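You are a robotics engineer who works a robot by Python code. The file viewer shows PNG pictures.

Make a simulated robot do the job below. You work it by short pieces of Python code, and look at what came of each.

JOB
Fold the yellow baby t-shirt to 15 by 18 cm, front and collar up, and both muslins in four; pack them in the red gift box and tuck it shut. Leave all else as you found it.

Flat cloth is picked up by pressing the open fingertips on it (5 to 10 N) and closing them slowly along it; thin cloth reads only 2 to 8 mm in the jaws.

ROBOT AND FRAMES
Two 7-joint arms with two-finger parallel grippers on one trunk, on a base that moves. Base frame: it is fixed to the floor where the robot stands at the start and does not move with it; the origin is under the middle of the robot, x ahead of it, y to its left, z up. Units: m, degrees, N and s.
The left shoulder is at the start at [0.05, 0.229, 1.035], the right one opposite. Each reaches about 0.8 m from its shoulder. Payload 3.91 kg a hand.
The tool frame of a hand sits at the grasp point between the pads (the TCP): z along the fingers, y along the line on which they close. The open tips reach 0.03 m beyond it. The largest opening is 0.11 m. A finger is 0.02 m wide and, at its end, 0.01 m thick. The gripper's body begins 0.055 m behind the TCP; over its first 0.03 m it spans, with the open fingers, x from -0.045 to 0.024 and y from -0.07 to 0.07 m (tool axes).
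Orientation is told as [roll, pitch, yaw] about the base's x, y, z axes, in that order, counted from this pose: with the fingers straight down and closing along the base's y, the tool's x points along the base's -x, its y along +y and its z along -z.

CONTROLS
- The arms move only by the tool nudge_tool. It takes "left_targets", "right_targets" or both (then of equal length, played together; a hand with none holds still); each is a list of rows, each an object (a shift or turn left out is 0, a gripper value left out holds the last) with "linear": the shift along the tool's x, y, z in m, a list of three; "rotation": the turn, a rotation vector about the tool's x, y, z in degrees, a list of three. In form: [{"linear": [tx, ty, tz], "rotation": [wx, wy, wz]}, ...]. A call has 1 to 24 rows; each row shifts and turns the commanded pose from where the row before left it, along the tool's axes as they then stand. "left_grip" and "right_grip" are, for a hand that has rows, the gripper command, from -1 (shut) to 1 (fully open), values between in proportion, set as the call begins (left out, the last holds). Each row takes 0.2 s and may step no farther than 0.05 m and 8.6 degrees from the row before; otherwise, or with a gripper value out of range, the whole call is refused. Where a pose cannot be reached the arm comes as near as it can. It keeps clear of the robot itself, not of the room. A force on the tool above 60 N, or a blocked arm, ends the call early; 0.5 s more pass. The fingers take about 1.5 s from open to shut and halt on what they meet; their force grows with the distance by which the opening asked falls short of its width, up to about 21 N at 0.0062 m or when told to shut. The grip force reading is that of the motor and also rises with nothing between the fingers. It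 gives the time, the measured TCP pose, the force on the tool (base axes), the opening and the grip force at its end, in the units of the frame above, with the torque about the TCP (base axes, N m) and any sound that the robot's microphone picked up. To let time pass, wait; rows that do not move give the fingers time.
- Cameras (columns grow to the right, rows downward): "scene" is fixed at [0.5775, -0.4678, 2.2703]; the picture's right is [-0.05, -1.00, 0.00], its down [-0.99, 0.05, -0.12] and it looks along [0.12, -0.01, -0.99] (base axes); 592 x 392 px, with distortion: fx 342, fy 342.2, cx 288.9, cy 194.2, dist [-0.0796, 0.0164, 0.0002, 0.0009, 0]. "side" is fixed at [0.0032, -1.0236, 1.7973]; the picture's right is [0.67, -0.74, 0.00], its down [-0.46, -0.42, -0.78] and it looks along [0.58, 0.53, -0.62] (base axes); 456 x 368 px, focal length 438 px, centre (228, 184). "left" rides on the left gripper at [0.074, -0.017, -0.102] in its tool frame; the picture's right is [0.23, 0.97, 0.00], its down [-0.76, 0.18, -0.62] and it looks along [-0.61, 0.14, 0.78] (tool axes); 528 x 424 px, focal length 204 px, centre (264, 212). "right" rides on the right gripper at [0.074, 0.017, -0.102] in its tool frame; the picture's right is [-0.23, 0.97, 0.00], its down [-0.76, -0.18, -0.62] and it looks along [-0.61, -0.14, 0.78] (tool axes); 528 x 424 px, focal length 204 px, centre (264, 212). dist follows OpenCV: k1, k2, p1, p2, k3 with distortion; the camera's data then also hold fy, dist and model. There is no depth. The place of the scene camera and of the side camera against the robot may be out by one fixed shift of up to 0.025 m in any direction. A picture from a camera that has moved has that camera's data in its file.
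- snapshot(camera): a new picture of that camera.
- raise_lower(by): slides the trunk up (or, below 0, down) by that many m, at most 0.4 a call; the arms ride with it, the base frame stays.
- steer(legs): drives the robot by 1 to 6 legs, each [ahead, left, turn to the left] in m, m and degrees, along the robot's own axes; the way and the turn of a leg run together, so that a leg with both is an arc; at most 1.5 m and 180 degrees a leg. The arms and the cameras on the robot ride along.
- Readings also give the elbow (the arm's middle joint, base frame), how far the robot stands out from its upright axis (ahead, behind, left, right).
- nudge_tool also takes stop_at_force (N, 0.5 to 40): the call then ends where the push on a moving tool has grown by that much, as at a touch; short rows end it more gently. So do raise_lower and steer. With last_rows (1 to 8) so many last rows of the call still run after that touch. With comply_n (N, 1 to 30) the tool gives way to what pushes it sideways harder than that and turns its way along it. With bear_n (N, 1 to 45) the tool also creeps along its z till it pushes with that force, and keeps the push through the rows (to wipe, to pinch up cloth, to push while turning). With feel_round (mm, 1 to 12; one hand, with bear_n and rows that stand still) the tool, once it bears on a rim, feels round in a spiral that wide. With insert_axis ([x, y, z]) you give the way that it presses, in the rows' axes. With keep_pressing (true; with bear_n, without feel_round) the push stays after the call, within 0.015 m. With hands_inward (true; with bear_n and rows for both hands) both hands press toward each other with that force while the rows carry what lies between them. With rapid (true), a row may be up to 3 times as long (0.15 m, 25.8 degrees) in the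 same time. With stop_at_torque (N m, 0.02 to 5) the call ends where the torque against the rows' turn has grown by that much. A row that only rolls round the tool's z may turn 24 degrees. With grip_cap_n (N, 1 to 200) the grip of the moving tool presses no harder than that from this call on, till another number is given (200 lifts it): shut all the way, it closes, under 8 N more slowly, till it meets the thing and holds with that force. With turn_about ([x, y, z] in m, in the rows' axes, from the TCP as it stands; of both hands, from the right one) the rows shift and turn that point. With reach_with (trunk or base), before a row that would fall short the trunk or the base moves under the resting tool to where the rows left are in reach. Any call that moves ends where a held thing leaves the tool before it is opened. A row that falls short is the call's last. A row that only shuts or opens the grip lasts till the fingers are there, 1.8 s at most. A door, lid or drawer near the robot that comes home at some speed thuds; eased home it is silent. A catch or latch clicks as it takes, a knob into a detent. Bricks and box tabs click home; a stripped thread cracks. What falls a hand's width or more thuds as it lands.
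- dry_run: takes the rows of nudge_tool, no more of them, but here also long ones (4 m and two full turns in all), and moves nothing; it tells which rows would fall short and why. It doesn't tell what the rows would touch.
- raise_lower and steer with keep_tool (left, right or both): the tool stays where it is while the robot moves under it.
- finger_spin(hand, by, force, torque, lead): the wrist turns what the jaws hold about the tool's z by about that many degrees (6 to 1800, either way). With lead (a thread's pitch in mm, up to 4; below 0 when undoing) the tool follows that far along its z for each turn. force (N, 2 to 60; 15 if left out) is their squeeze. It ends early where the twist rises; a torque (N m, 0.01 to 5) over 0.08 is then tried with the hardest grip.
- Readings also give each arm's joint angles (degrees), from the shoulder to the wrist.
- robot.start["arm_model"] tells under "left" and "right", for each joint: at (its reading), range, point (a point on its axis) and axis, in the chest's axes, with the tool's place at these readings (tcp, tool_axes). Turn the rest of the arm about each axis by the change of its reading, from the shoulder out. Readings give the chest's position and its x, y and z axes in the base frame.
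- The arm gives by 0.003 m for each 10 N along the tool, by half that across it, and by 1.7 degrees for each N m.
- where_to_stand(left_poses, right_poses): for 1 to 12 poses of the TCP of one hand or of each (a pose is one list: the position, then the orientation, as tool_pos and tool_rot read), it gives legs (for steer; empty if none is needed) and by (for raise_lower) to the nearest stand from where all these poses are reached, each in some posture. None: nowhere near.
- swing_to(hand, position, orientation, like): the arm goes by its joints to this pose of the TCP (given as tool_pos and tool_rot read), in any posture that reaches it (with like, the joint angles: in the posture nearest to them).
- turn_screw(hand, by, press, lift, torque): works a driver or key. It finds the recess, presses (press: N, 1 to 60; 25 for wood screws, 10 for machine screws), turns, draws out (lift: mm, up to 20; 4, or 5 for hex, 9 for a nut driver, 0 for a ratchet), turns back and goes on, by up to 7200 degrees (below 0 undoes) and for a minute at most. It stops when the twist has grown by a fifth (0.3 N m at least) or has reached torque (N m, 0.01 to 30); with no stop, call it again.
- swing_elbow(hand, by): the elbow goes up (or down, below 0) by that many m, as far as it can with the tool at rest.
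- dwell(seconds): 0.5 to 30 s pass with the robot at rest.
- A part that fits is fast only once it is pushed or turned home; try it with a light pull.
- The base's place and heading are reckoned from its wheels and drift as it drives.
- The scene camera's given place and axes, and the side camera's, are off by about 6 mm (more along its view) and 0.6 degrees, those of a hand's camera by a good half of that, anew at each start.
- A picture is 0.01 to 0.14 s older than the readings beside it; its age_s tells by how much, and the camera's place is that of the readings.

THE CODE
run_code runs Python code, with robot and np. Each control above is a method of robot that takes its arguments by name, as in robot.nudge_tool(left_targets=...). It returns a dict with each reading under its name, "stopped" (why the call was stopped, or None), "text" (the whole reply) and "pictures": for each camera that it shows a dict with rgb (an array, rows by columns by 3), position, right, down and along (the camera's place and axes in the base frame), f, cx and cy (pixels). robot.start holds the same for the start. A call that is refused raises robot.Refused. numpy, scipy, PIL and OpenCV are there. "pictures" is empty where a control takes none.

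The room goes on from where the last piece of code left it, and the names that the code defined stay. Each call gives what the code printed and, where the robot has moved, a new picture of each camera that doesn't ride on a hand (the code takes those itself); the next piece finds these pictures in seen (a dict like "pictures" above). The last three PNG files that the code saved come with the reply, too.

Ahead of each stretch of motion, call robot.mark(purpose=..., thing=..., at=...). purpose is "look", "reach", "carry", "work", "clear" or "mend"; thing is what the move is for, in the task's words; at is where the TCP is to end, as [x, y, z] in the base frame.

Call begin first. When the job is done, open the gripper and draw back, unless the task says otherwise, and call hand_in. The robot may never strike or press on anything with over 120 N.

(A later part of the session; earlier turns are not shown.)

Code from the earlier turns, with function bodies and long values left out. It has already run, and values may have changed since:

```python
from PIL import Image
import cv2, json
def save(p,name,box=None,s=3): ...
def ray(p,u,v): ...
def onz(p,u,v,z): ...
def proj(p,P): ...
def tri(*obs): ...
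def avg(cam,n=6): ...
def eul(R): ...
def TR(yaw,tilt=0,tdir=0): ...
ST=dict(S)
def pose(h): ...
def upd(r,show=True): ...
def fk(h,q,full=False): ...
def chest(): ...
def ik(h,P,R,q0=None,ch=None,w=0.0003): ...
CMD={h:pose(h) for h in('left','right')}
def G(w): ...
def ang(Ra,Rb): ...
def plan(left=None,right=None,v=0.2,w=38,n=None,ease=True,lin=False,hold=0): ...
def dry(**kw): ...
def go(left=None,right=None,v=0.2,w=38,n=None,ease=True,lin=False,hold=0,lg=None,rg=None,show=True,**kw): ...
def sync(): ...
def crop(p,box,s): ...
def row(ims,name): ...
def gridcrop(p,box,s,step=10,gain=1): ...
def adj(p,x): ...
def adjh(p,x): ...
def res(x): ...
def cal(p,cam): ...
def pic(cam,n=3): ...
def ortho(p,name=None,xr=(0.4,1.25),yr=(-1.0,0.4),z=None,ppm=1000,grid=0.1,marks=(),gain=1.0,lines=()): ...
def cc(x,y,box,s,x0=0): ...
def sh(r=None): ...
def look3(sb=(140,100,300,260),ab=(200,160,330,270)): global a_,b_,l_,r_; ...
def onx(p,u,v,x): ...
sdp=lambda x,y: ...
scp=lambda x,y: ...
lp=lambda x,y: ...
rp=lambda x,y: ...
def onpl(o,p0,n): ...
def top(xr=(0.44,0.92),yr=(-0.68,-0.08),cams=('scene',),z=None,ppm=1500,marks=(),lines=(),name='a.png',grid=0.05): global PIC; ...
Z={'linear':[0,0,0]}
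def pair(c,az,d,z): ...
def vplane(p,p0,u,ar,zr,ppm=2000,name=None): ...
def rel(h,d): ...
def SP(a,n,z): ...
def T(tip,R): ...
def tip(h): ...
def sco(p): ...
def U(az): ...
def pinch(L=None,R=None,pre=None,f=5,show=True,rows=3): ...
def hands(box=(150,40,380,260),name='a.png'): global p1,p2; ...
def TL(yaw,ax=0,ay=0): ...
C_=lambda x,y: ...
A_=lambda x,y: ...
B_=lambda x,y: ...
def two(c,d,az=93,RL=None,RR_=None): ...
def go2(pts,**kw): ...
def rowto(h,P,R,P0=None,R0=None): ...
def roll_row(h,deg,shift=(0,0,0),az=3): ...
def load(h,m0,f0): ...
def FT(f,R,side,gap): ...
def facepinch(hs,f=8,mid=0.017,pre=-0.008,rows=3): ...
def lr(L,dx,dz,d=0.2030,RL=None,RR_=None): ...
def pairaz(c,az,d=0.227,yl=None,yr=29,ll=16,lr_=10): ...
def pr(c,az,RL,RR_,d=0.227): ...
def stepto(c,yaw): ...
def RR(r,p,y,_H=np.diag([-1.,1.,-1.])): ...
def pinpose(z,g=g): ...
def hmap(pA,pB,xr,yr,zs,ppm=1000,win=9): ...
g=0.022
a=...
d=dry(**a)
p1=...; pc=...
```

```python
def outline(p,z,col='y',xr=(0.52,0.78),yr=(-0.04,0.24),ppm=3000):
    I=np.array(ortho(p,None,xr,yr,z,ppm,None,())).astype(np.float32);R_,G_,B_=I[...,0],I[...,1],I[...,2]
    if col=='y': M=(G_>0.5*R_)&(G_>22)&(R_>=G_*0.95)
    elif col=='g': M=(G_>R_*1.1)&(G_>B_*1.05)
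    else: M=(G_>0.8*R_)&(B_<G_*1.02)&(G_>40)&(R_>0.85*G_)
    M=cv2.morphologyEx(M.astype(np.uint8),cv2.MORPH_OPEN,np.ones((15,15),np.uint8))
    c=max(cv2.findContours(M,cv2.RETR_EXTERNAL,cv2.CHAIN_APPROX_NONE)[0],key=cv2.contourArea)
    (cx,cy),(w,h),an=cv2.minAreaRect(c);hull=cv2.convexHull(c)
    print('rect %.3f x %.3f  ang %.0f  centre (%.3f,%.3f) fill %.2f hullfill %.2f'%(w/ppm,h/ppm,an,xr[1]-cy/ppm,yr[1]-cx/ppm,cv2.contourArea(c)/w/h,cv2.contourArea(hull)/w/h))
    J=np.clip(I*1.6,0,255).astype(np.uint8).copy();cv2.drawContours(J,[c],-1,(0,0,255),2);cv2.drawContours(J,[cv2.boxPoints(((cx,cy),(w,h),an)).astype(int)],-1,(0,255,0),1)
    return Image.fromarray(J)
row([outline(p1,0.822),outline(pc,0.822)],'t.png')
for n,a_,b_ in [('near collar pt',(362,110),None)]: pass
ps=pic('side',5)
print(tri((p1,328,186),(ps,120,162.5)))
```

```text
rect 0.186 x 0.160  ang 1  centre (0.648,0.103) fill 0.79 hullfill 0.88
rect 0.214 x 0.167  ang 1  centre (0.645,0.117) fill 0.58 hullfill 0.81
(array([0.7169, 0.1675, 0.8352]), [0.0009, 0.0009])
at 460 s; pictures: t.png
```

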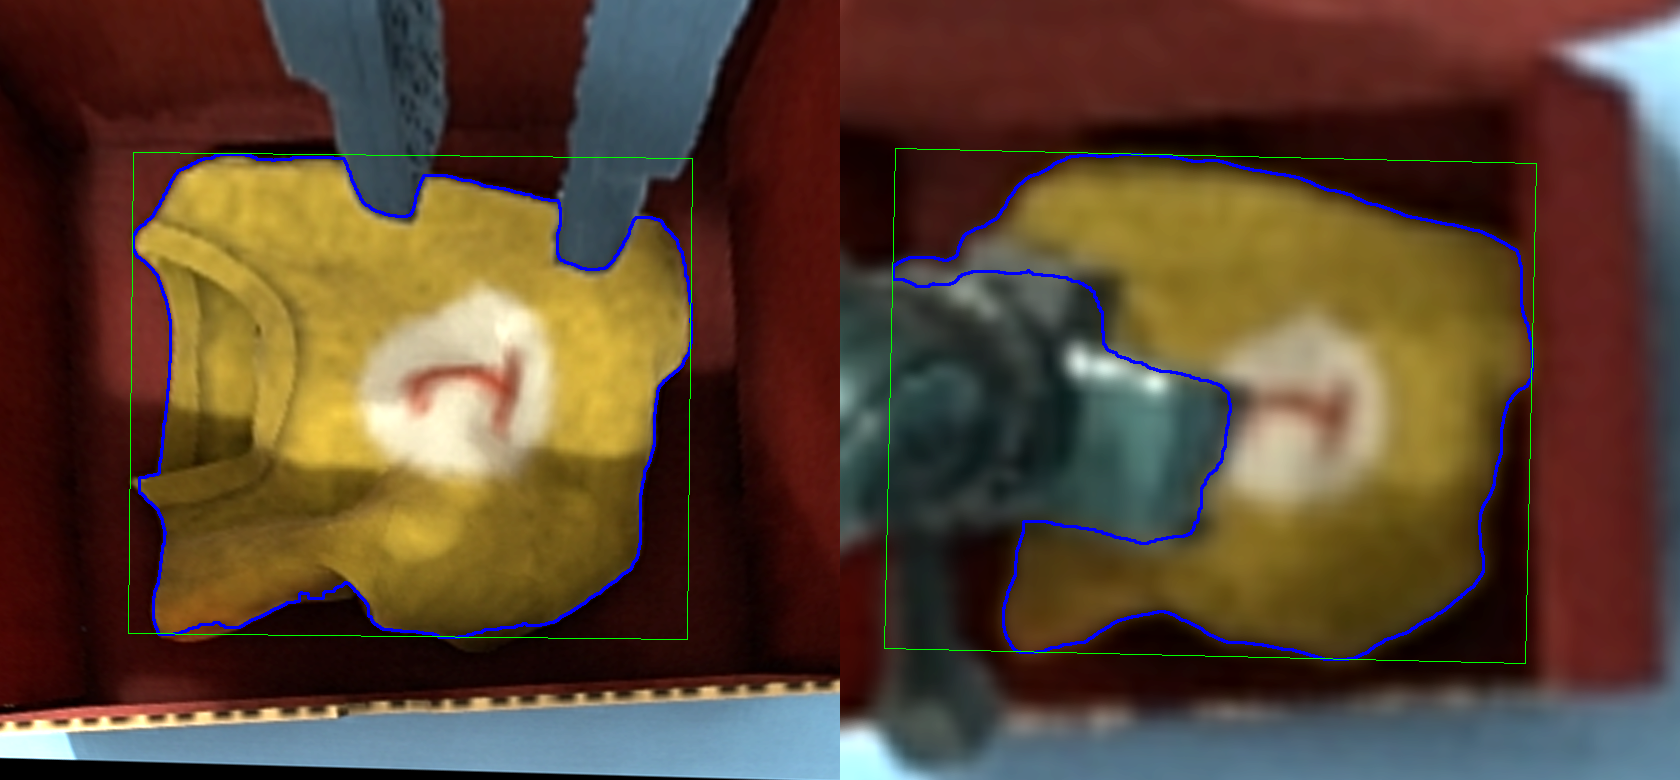

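```python
robot.mark(purpose='work',thing='yellow t-shirt, patting it flat',at=[0.59,0.078,0.845])
Rp=TL(3,4,0)
a=dict(left=[T((0.605,0.078,0.89),TL(0,3,0)),T((0.590,0.078,0.84),Rp)])
d=dry(left=a['left']+[T((0.590,0.078,0.812),Rp)])
if 'every row' in d['text']:
    go(**a,v=0.12,lg=0.028,show=False)
    r=go(left=[T((0.590,0.078,0.812),Rp)],n=4,ease=False,stop_at_force=7);print(tip('left'));pa=pic('left',2)
    r=go(left=[T((0.594,0.076,0.88),TL(3,3,0)),T((0.62,0.06,0.945),TL(2,0,0))],v=0.12);print(tip('left'))
    p1=pic('left',4)
    row([gridcrop(pa,(120,30,450,270),2.8,20,1.7),outline(p1,0.825)],'t.png')
```

```text
dry 5 rows: every row is in reach
t 463.6 stop None
  left [0.5931, 0.078, 0.8437] [0.5, 4.1, 3.2] F [0.4, 0.4, 4.0] gap 0.0277 gf 0.0 q [85, 74, -114, 113, 79, -68, 42] el [0.39 0.23 1.17]
  right [0.7371, -0.4862, 0.9052] [1.9, 0.1, -6.0] F [0.2, 0.1, -0.1] gap 0.0403 gf 0.1 q [78, 48, -90, 100, -98, 81, -119] el [ 0.55 -0.73  1.14]
  !! ["left joints allow a turn about the tool's z of: [210.0, -130.0]"]
[0.59094389 0.07814166 0.81377792]
t 465.2 stop None
  left [0.6209, 0.0596, 0.9756] [0.2, 0.2, 2.2] F [-0.2, 0.1, 0.1] gap 0.0277 gf 0.1 q [97, 76, -102, 119, 89, -85, 42] el [0.38 0.24 1.19]
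  right [0.7372, -0.4862, 0.9051] [1.8, 0.1, -6.0] F [0.2, 0.2, -0.3] gap 0.0403 gf 0.0 q [78, 48, -90, 100, -98, 81, -119] el [ 0.55 -0.73  1.14]
  !! ["left joints allow a turn about the tool's z of: [210.0, -130.0]"]
[0.62079134 0.05970062 0.94560037]
rect 0.186 x 0.162  ang 0  centre (0.644,0.103) fill 0.76 hullfill 0.89
at 465 s; pictures: scene, side, t.png
```

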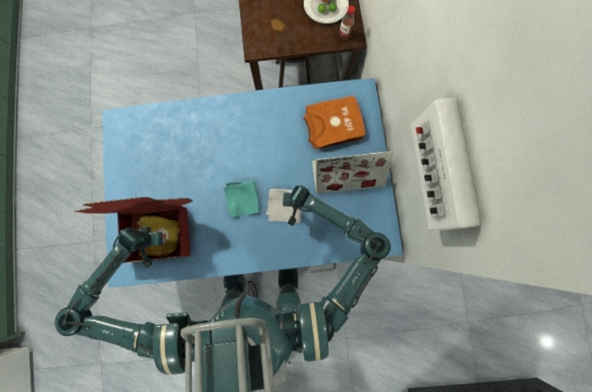

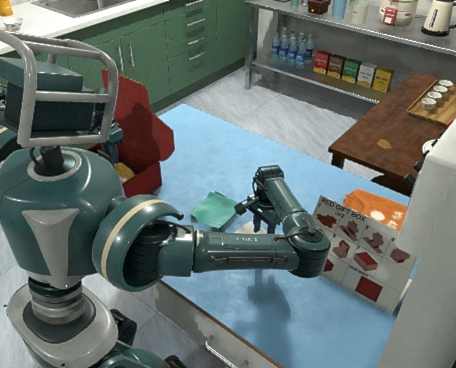

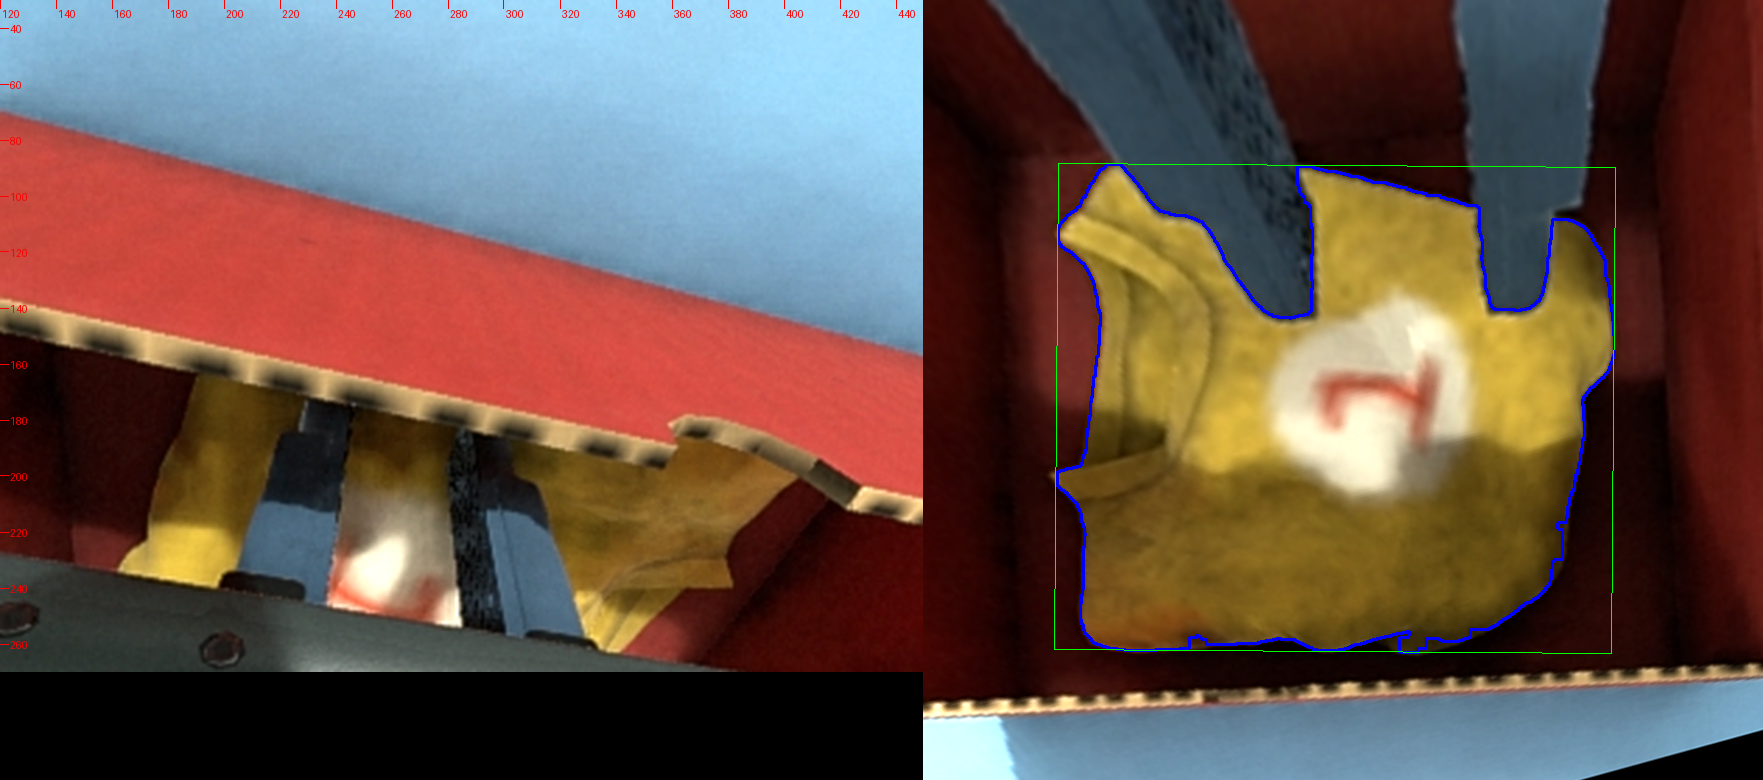

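```python
robot.mark(purpose='reach',thing='green muslin',at=[0.783,-0.308,0.885])
a=dict(left=[T((0.632,-0.04,0.955),TL(3,0,0)),T((0.655,-0.17,0.945),TL(4,0,0)),T((0.735,-0.275,0.90),TL(5,0,-1)),T((0.781,-0.307,0.855),TL(6,0,-2))])
d=dry(left=a['left']+[T((0.781,-0.307,0.802),TL(6,0,-2))])
if 'every row' in d['text']:
    r=go(**a,v=0.2,lg=0.04);print(tip('left'))
    p1=pic('left',3)
    row([gridcrop(p1,(170,30,430,260),3.8,20,1.1),ortho(p1,None,(0.68,0.88),(-0.37,-0.16),0.808,4200,0.02,())],'h.png')
```

```text
dry 14 rows: every row is in reach
t 468.3 stop None
  left [0.7802, -0.3086, 0.8848] [1.9, -0.2, 6.2] F [-0.3, 0.2, -0.2] gap 0.0396 gf 0.1 q [84, -2, -102, 58, 90, -78, 64] el [ 0.61 -0.08  1.14]
  right [0.7372, -0.486, 0.9052] [1.8, 0.1, -5.9] F [0.1, -0.2, -0.3] gap 0.0403 gf 0.0 q [78, 48, -90, 100, -98, 81, -119] el [ 0.55 -0.73  1.14]
  !! ["left joints allow a turn about the tool's z of: [230.0, -110.0]"]
[ 0.78019663 -0.30759986  0.85481668]
at 468 s; pictures: scene, side, h.png
```

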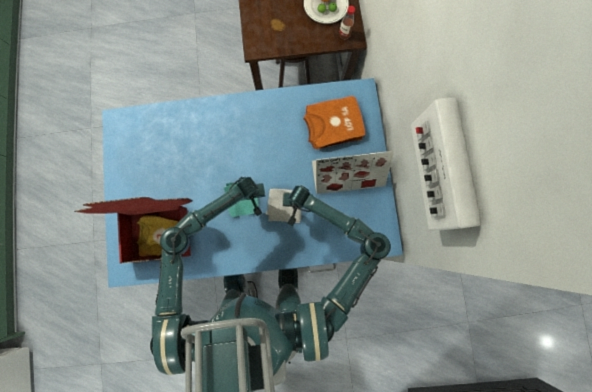

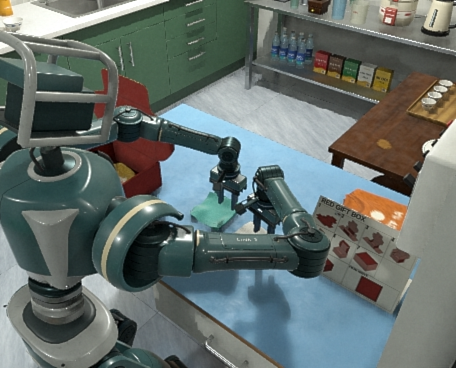

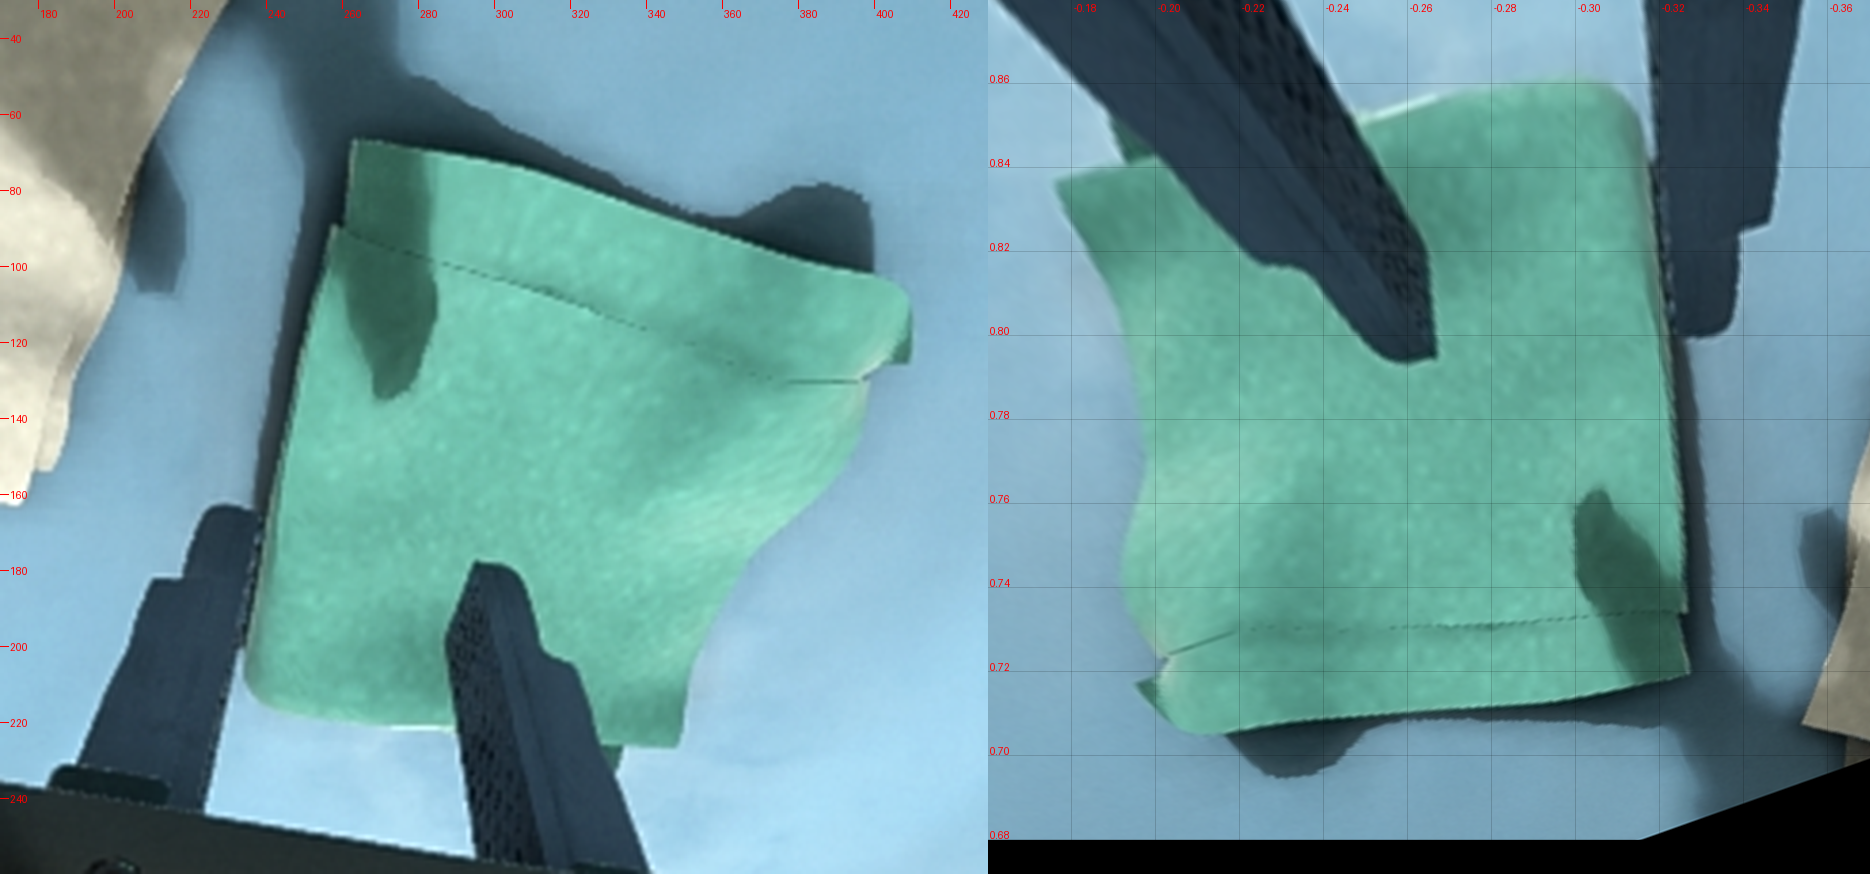

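```python
sync()
go(left=[T((0.783,-0.310,0.810),TL(5,0,-3.5))],v=0.08,lg=0.041,show=False)
m0=np.array(ST['left_moment']);f0=np.array(ST['left_ft_force'])
upd(robot.nudge_tool(left_targets=[rel('left',[0,0,-0.006])]+[Z]*2,bear_n=6),False);sync();print(ST['left_tool_rot'],load('left',m0,f0),tip('left'))
r=upd(robot.nudge_tool(left_targets=[rel('left',U(95)*0.005+[0,0,-0.001])]*2+[Z]*4,left_grip=-1,bear_n=6));sync();print(tip('left'))
pa=pic('left',2);ims=[gridcrop(pa,(190,40,420,260),4,20,1.1)]
if ST['left_finger_gap']>0.003 and ST['left_finger_force']>12:
    robot.mark(purpose='carry',thing='green muslin',at=[0.647,0.063,0.872])
    a=dict(left=[T((0.781,-0.288,0.85),TL(5,0,-5)),T((0.765,-0.255,0.915),TL(4,0,-8)),T((0.715,-0.225,0.99),TL(4,0,-10)),T((0.662,-0.18,1.04),TL(3,0,-10))])
    d=dry(**a)
    if 'every row' in d['text']:
        r=go(**a,v=0.13);print(tip('left'))
        p1=pic('left',2);ims.append(gridcrop(p1,(160,30,380,250),4,20,1.1))
        row([gridcrop(pic('side',4),(130,130,220,220),10,10,1.2),gridcrop(pic('scene',4),(170,190,240,265),12,10,1.2)],'t.png')
row(ims,'h.png')
```

```text
[3.3, -0.4, 4.8] (array([-0.0119, -0.0276]), array([-0.3, -0.3,  4.3])) [ 0.78336385 -0.30956164  0.79855048]
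t 471.8 stop None
  left [0.7828, -0.3026, 0.8329] [3.4, -0.4, 4.8] F [-0.9, -1.6, 8.3] gap 0.0076 gf 21.4 q [78, -5, -105, 51, 87, -75, 60] el [ 0.6  -0.09  1.12]
  right [0.7371, -0.4864, 0.9055] [1.9, 0.1, -6.0] F [-0.1, 0.1, -0.3] gap 0.0403 gf 0.1 q [78, 48, -90, 99, -98, 81, -119] el [ 0.55 -0.73  1.14]
  !! ["left joints allow a turn about the tool's z of: [230.0, -110.0]"]
[ 0.78285946 -0.30080955  0.80295353]
dry 9 rows: every row is in reach
t 474.9 stop None
  left [0.6621, -0.1841, 1.066] [10.2, -0.6, 3.1] F [-0.6, -0.1, -0.5] gap 0.0036 gf 21.3 q [105, 26, -94, 106, 101, -98, 79] el [0.57 0.07 1.26]
  right [0.7376, -0.4864, 0.9052] [1.9, 0.1, -6.0] F [0.1, 0.2, -0.2] gap 0.0403 gf 0.1 q [78, 48, -90, 99, -98, 81, -119] el [ 0.55 -0.73  1.14]
  !! ["left joints allow a turn about the tool's z of: [250.0, -120.0]"]
[ 0.66212144 -0.17877851  1.03647575]
at 476 s; pictures: scene, side, t.png, h.png
```

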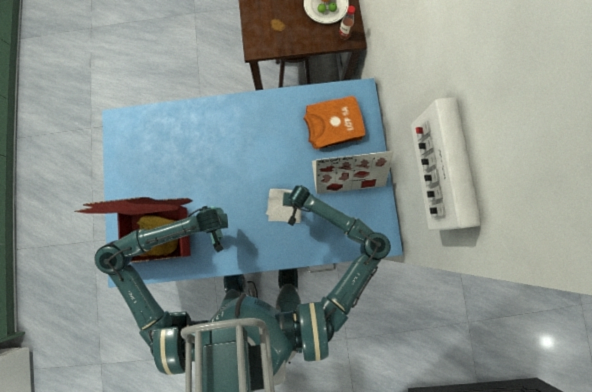

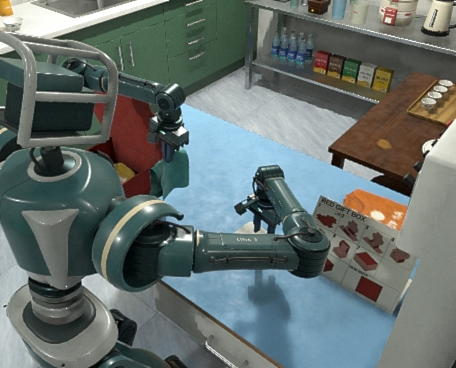

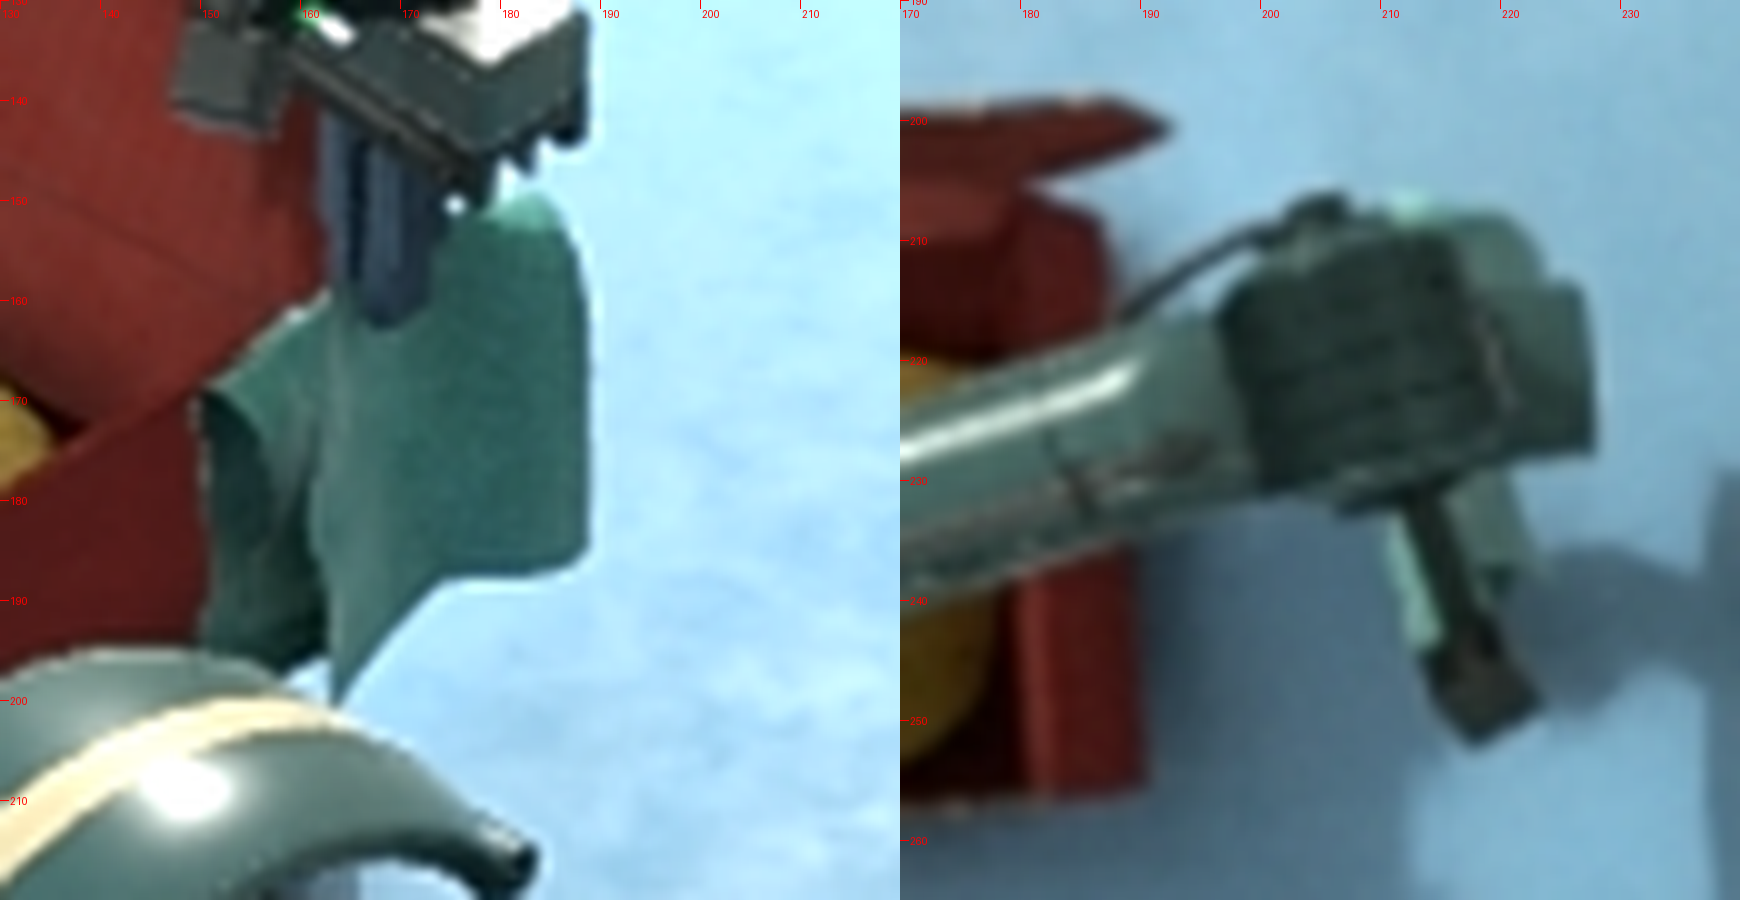

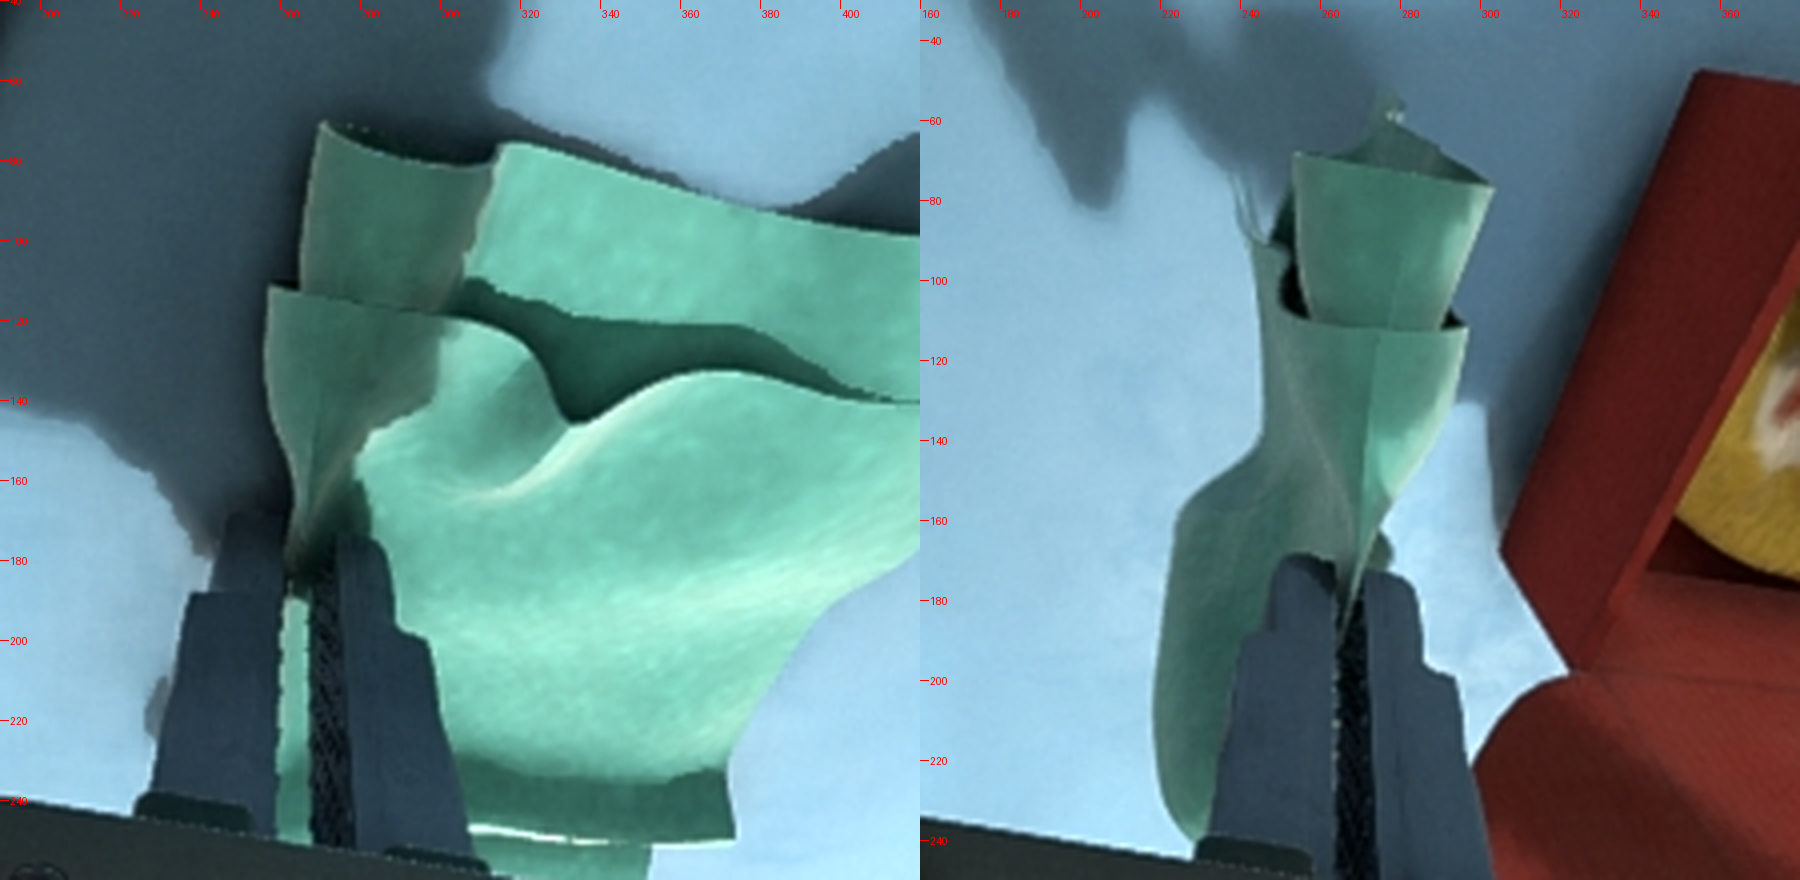

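```python
print(tip('left'),tip('right'))
```

```text
[ 0.66212144 -0.17877851  1.03647575] [ 0.73765193 -0.48540532  0.87521654]
at 476 s; pictures: none, as the robot has not moved
```

```python
ps=pic('scene',4);pd=pic('side',4)
row([gridcrop(ps,(190,100,370,240),5,20),gridcrop(pd,(60,60,300,280),4,20)],'a.png')
hands((60,0,460,424),'b.png')
```

```text
at 476 s; pictures: a.png, b.png
```

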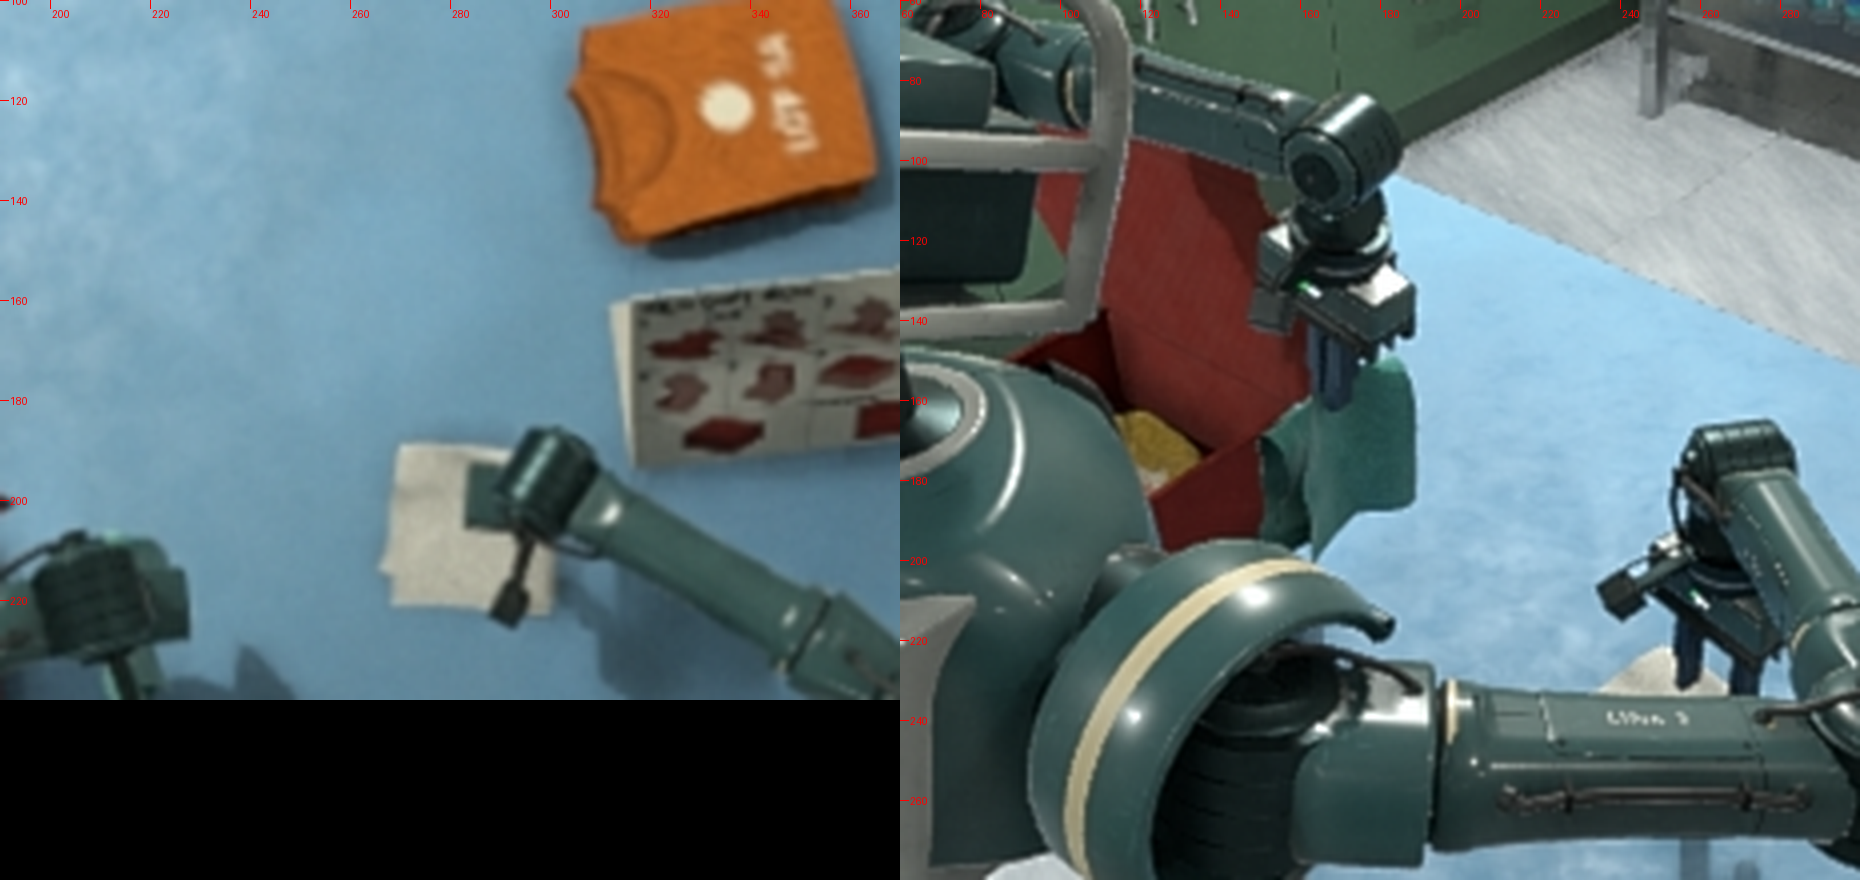

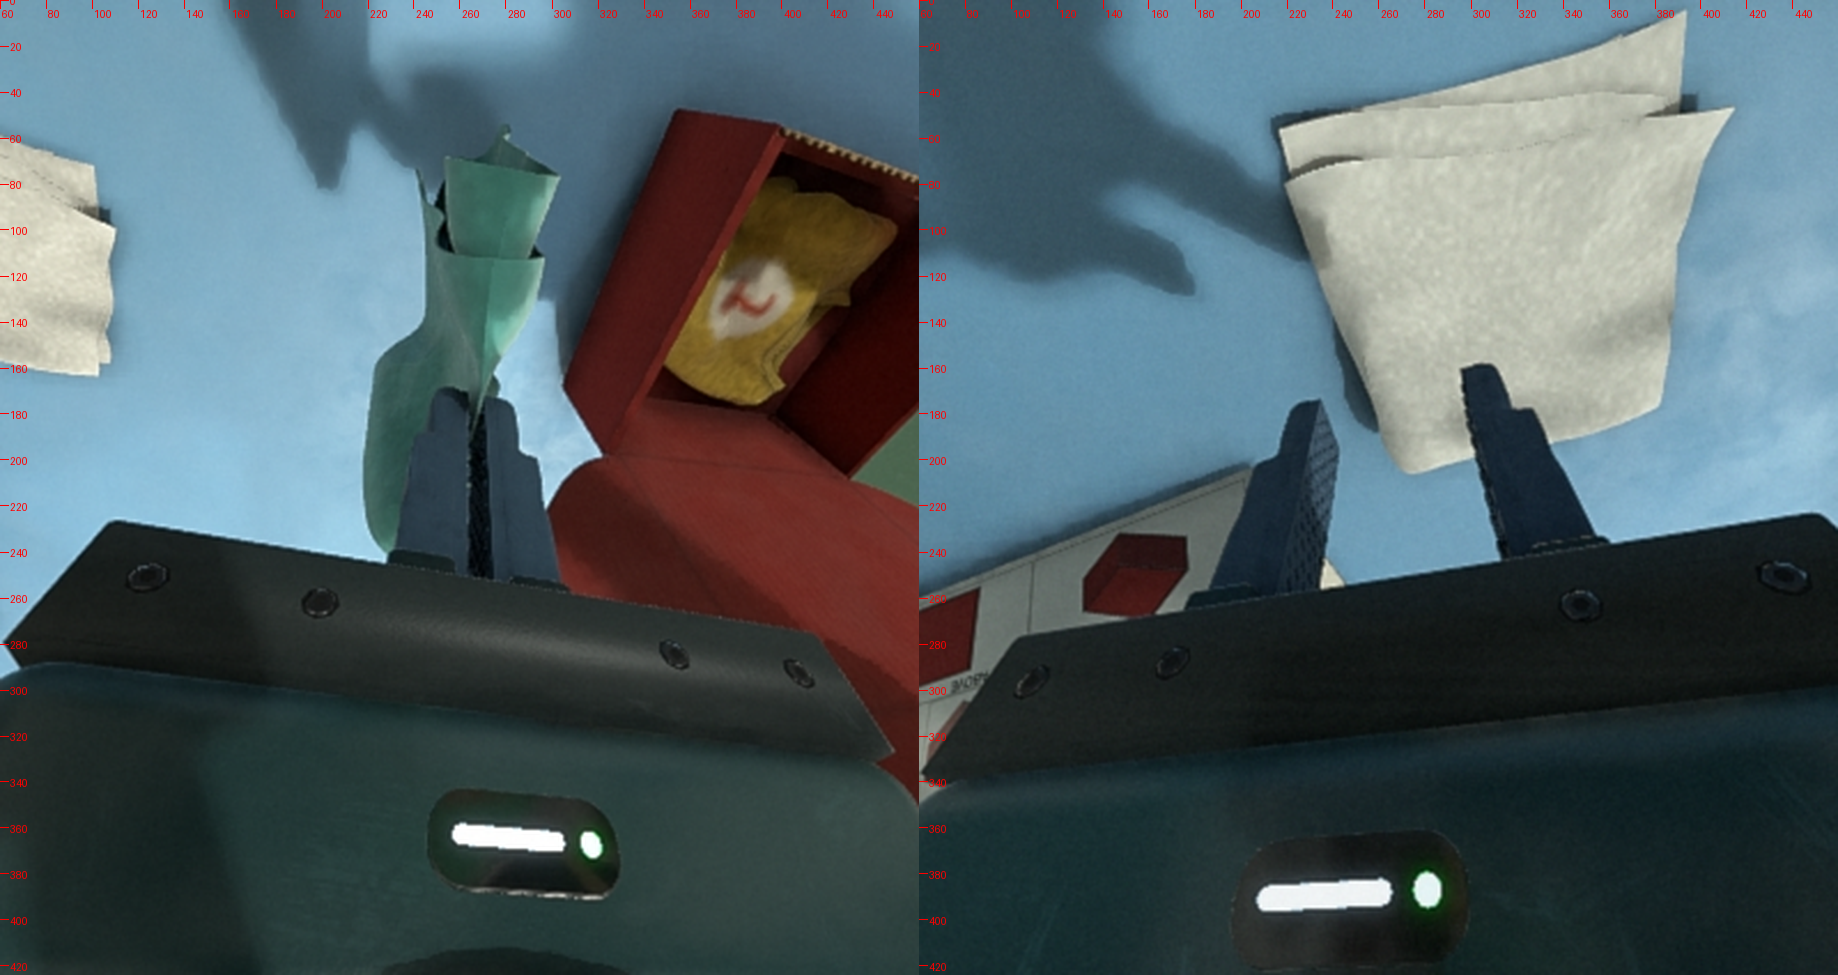

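```python
wp=[T((0.652,-0.09,1.058),TL(3,0,-11)),T((0.648,0.05,1.055),TL(3,0,-13)),T((0.647,0.15,1.01),TL(3,0,-15)),T((0.647,0.172,0.965),TL(3,0,-15))]
d=dry(left=wp,v=0.13)
if 'every row' in d['text']:
    robot.mark(purpose='carry',thing='green muslin',at=[float(x) for x in wp[-1][0]])
    go(left=wp,v=0.13)
    p1=pic('left',2);pd=pic('side',4);ps=pic('scene',4)
    row([gridcrop(p1,(130,0,430,300),3,20),gridcrop(pd,(40,60,220,240),5,20)],'a.png')
```

```text
dry 16 rows: every row is in reach
t 479.5 stop None
  left [0.6481, 0.1644, 0.993] [14.7, -0.7, 2.7] F [-0.7, -0.2, -0.6] gap 0.0036 gf 20.6 q [101, 77, -104, 108, 78, -93, 30] el [0.37 0.24 1.2 ]
  right [0.7376, -0.4862, 0.9053] [1.8, 0.1, -6.0] F [0.2, 0.1, -0.4] gap 0.0403 gf 0.1 q [78, 48, -90, 99, -98, 81, -119] el [ 0.55 -0.73  1.14]
  !! ["left joints allow a turn about the tool's z of: [200.0, -140.0]"]
at 480 s; pictures: scene, side, a.png
```

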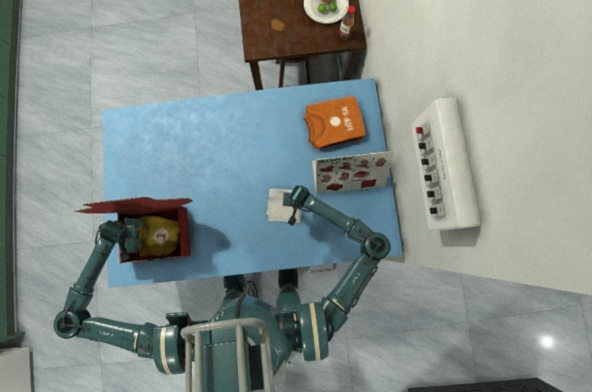

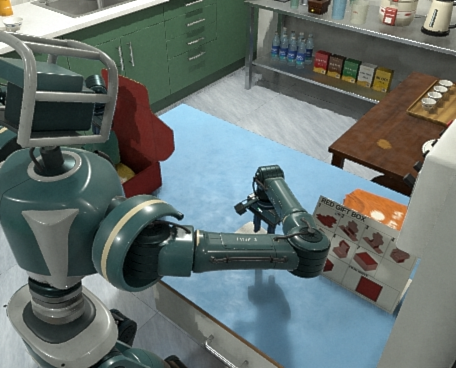

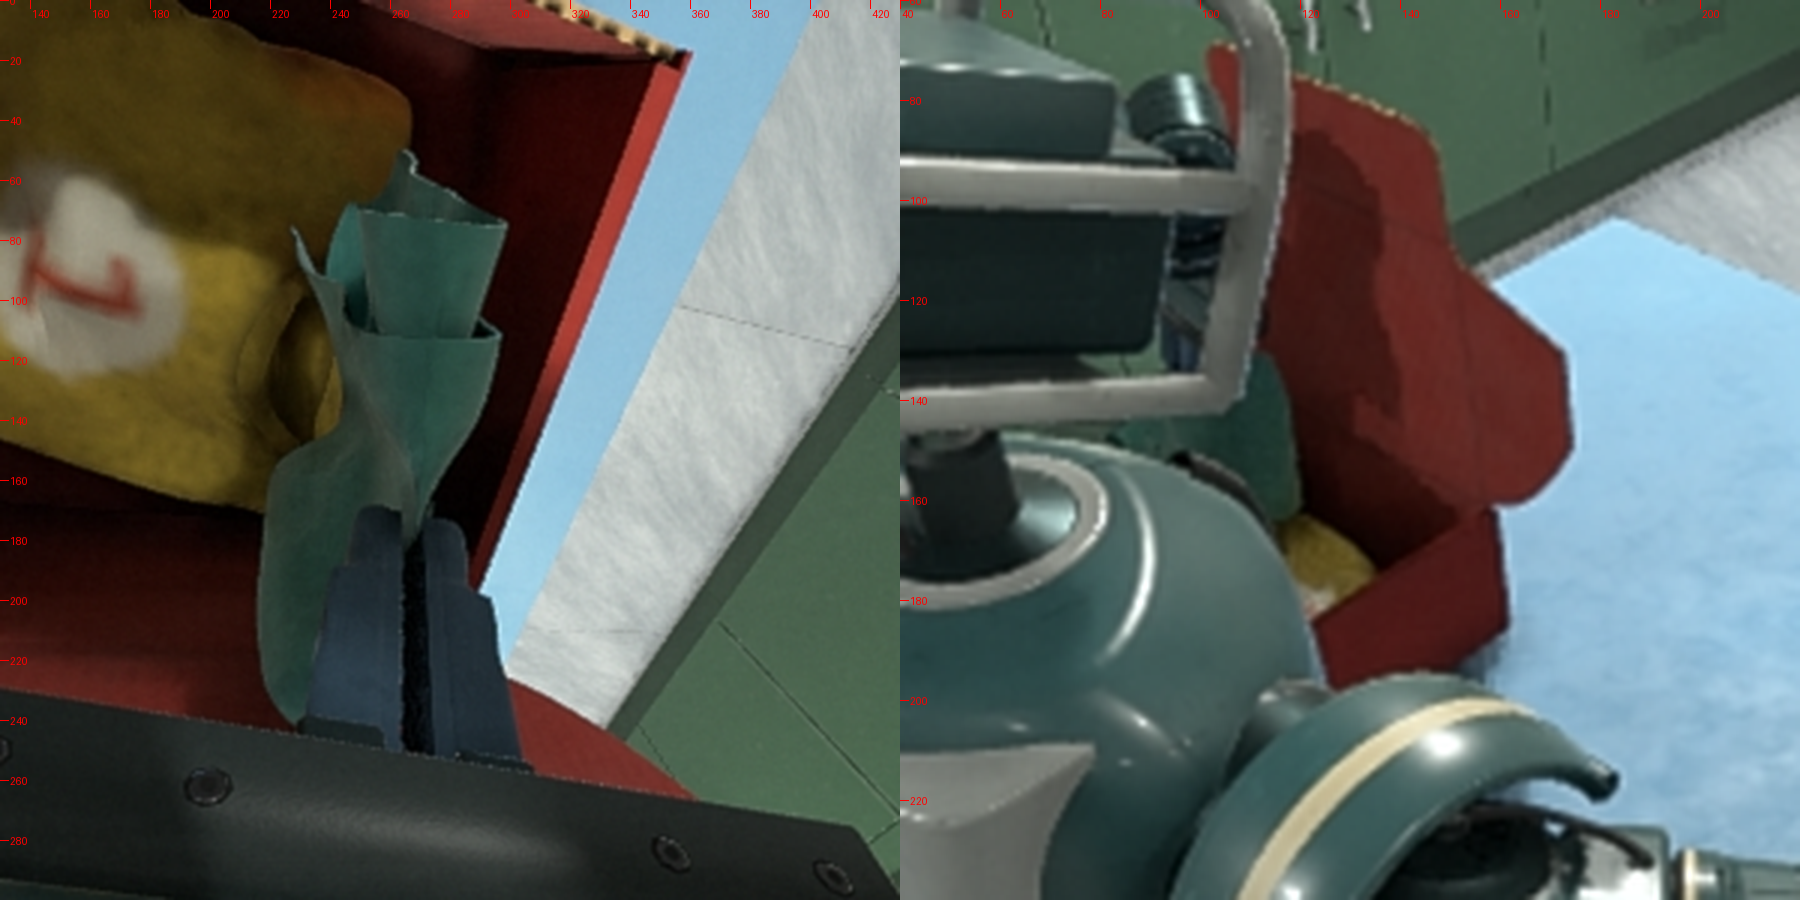

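```python
wp=[T((0.647,0.170,0.944),TL(3,0,-15)),T((0.647,0.148,0.926),TL(3,0,-15)),T((0.648,0.118,0.906),TL(3,0,-11)),T((0.649,0.090,0.882),TL(3,0,-4))]
d=dry(left=wp,v=0.06)
if 'every row' in d['text']:
    robot.mark(purpose='carry',thing='green muslin',at=[0.65,0.065,0.872])
    go(left=wp,v=0.06)
    p1=pic('left',2);pd=pic('side',4);ps=pic('scene',4)
    row([gridcrop(p1,(150,0,450,300),3,20),gridcrop(ps,(100,185,210,275),8,10,1.4)],'a.png')
```

```text
dry 11 rows: every row is in reach
t 482.4 stop None
  left [0.6488, 0.0883, 0.9116] [3.9, -0.2, 3.0] F [-0.4, 0.3, -0.2] gap 0.0036 gf 21.1 q [92, 71, -108, 109, 82, -77, 40] el [0.4  0.23 1.18]
  right [0.7377, -0.4863, 0.9053] [1.8, 0.1, -5.9] F [0.3, 0.1, -0.4] gap 0.0403 gf 0.1 q [78, 48, -90, 100, -98, 81, -119] el [ 0.55 -0.73  1.14]
  !! ["left joints allow a turn about the tool's z of: [210.0, -130.0]"]
at 482 s; pictures: scene, side, a.png
```

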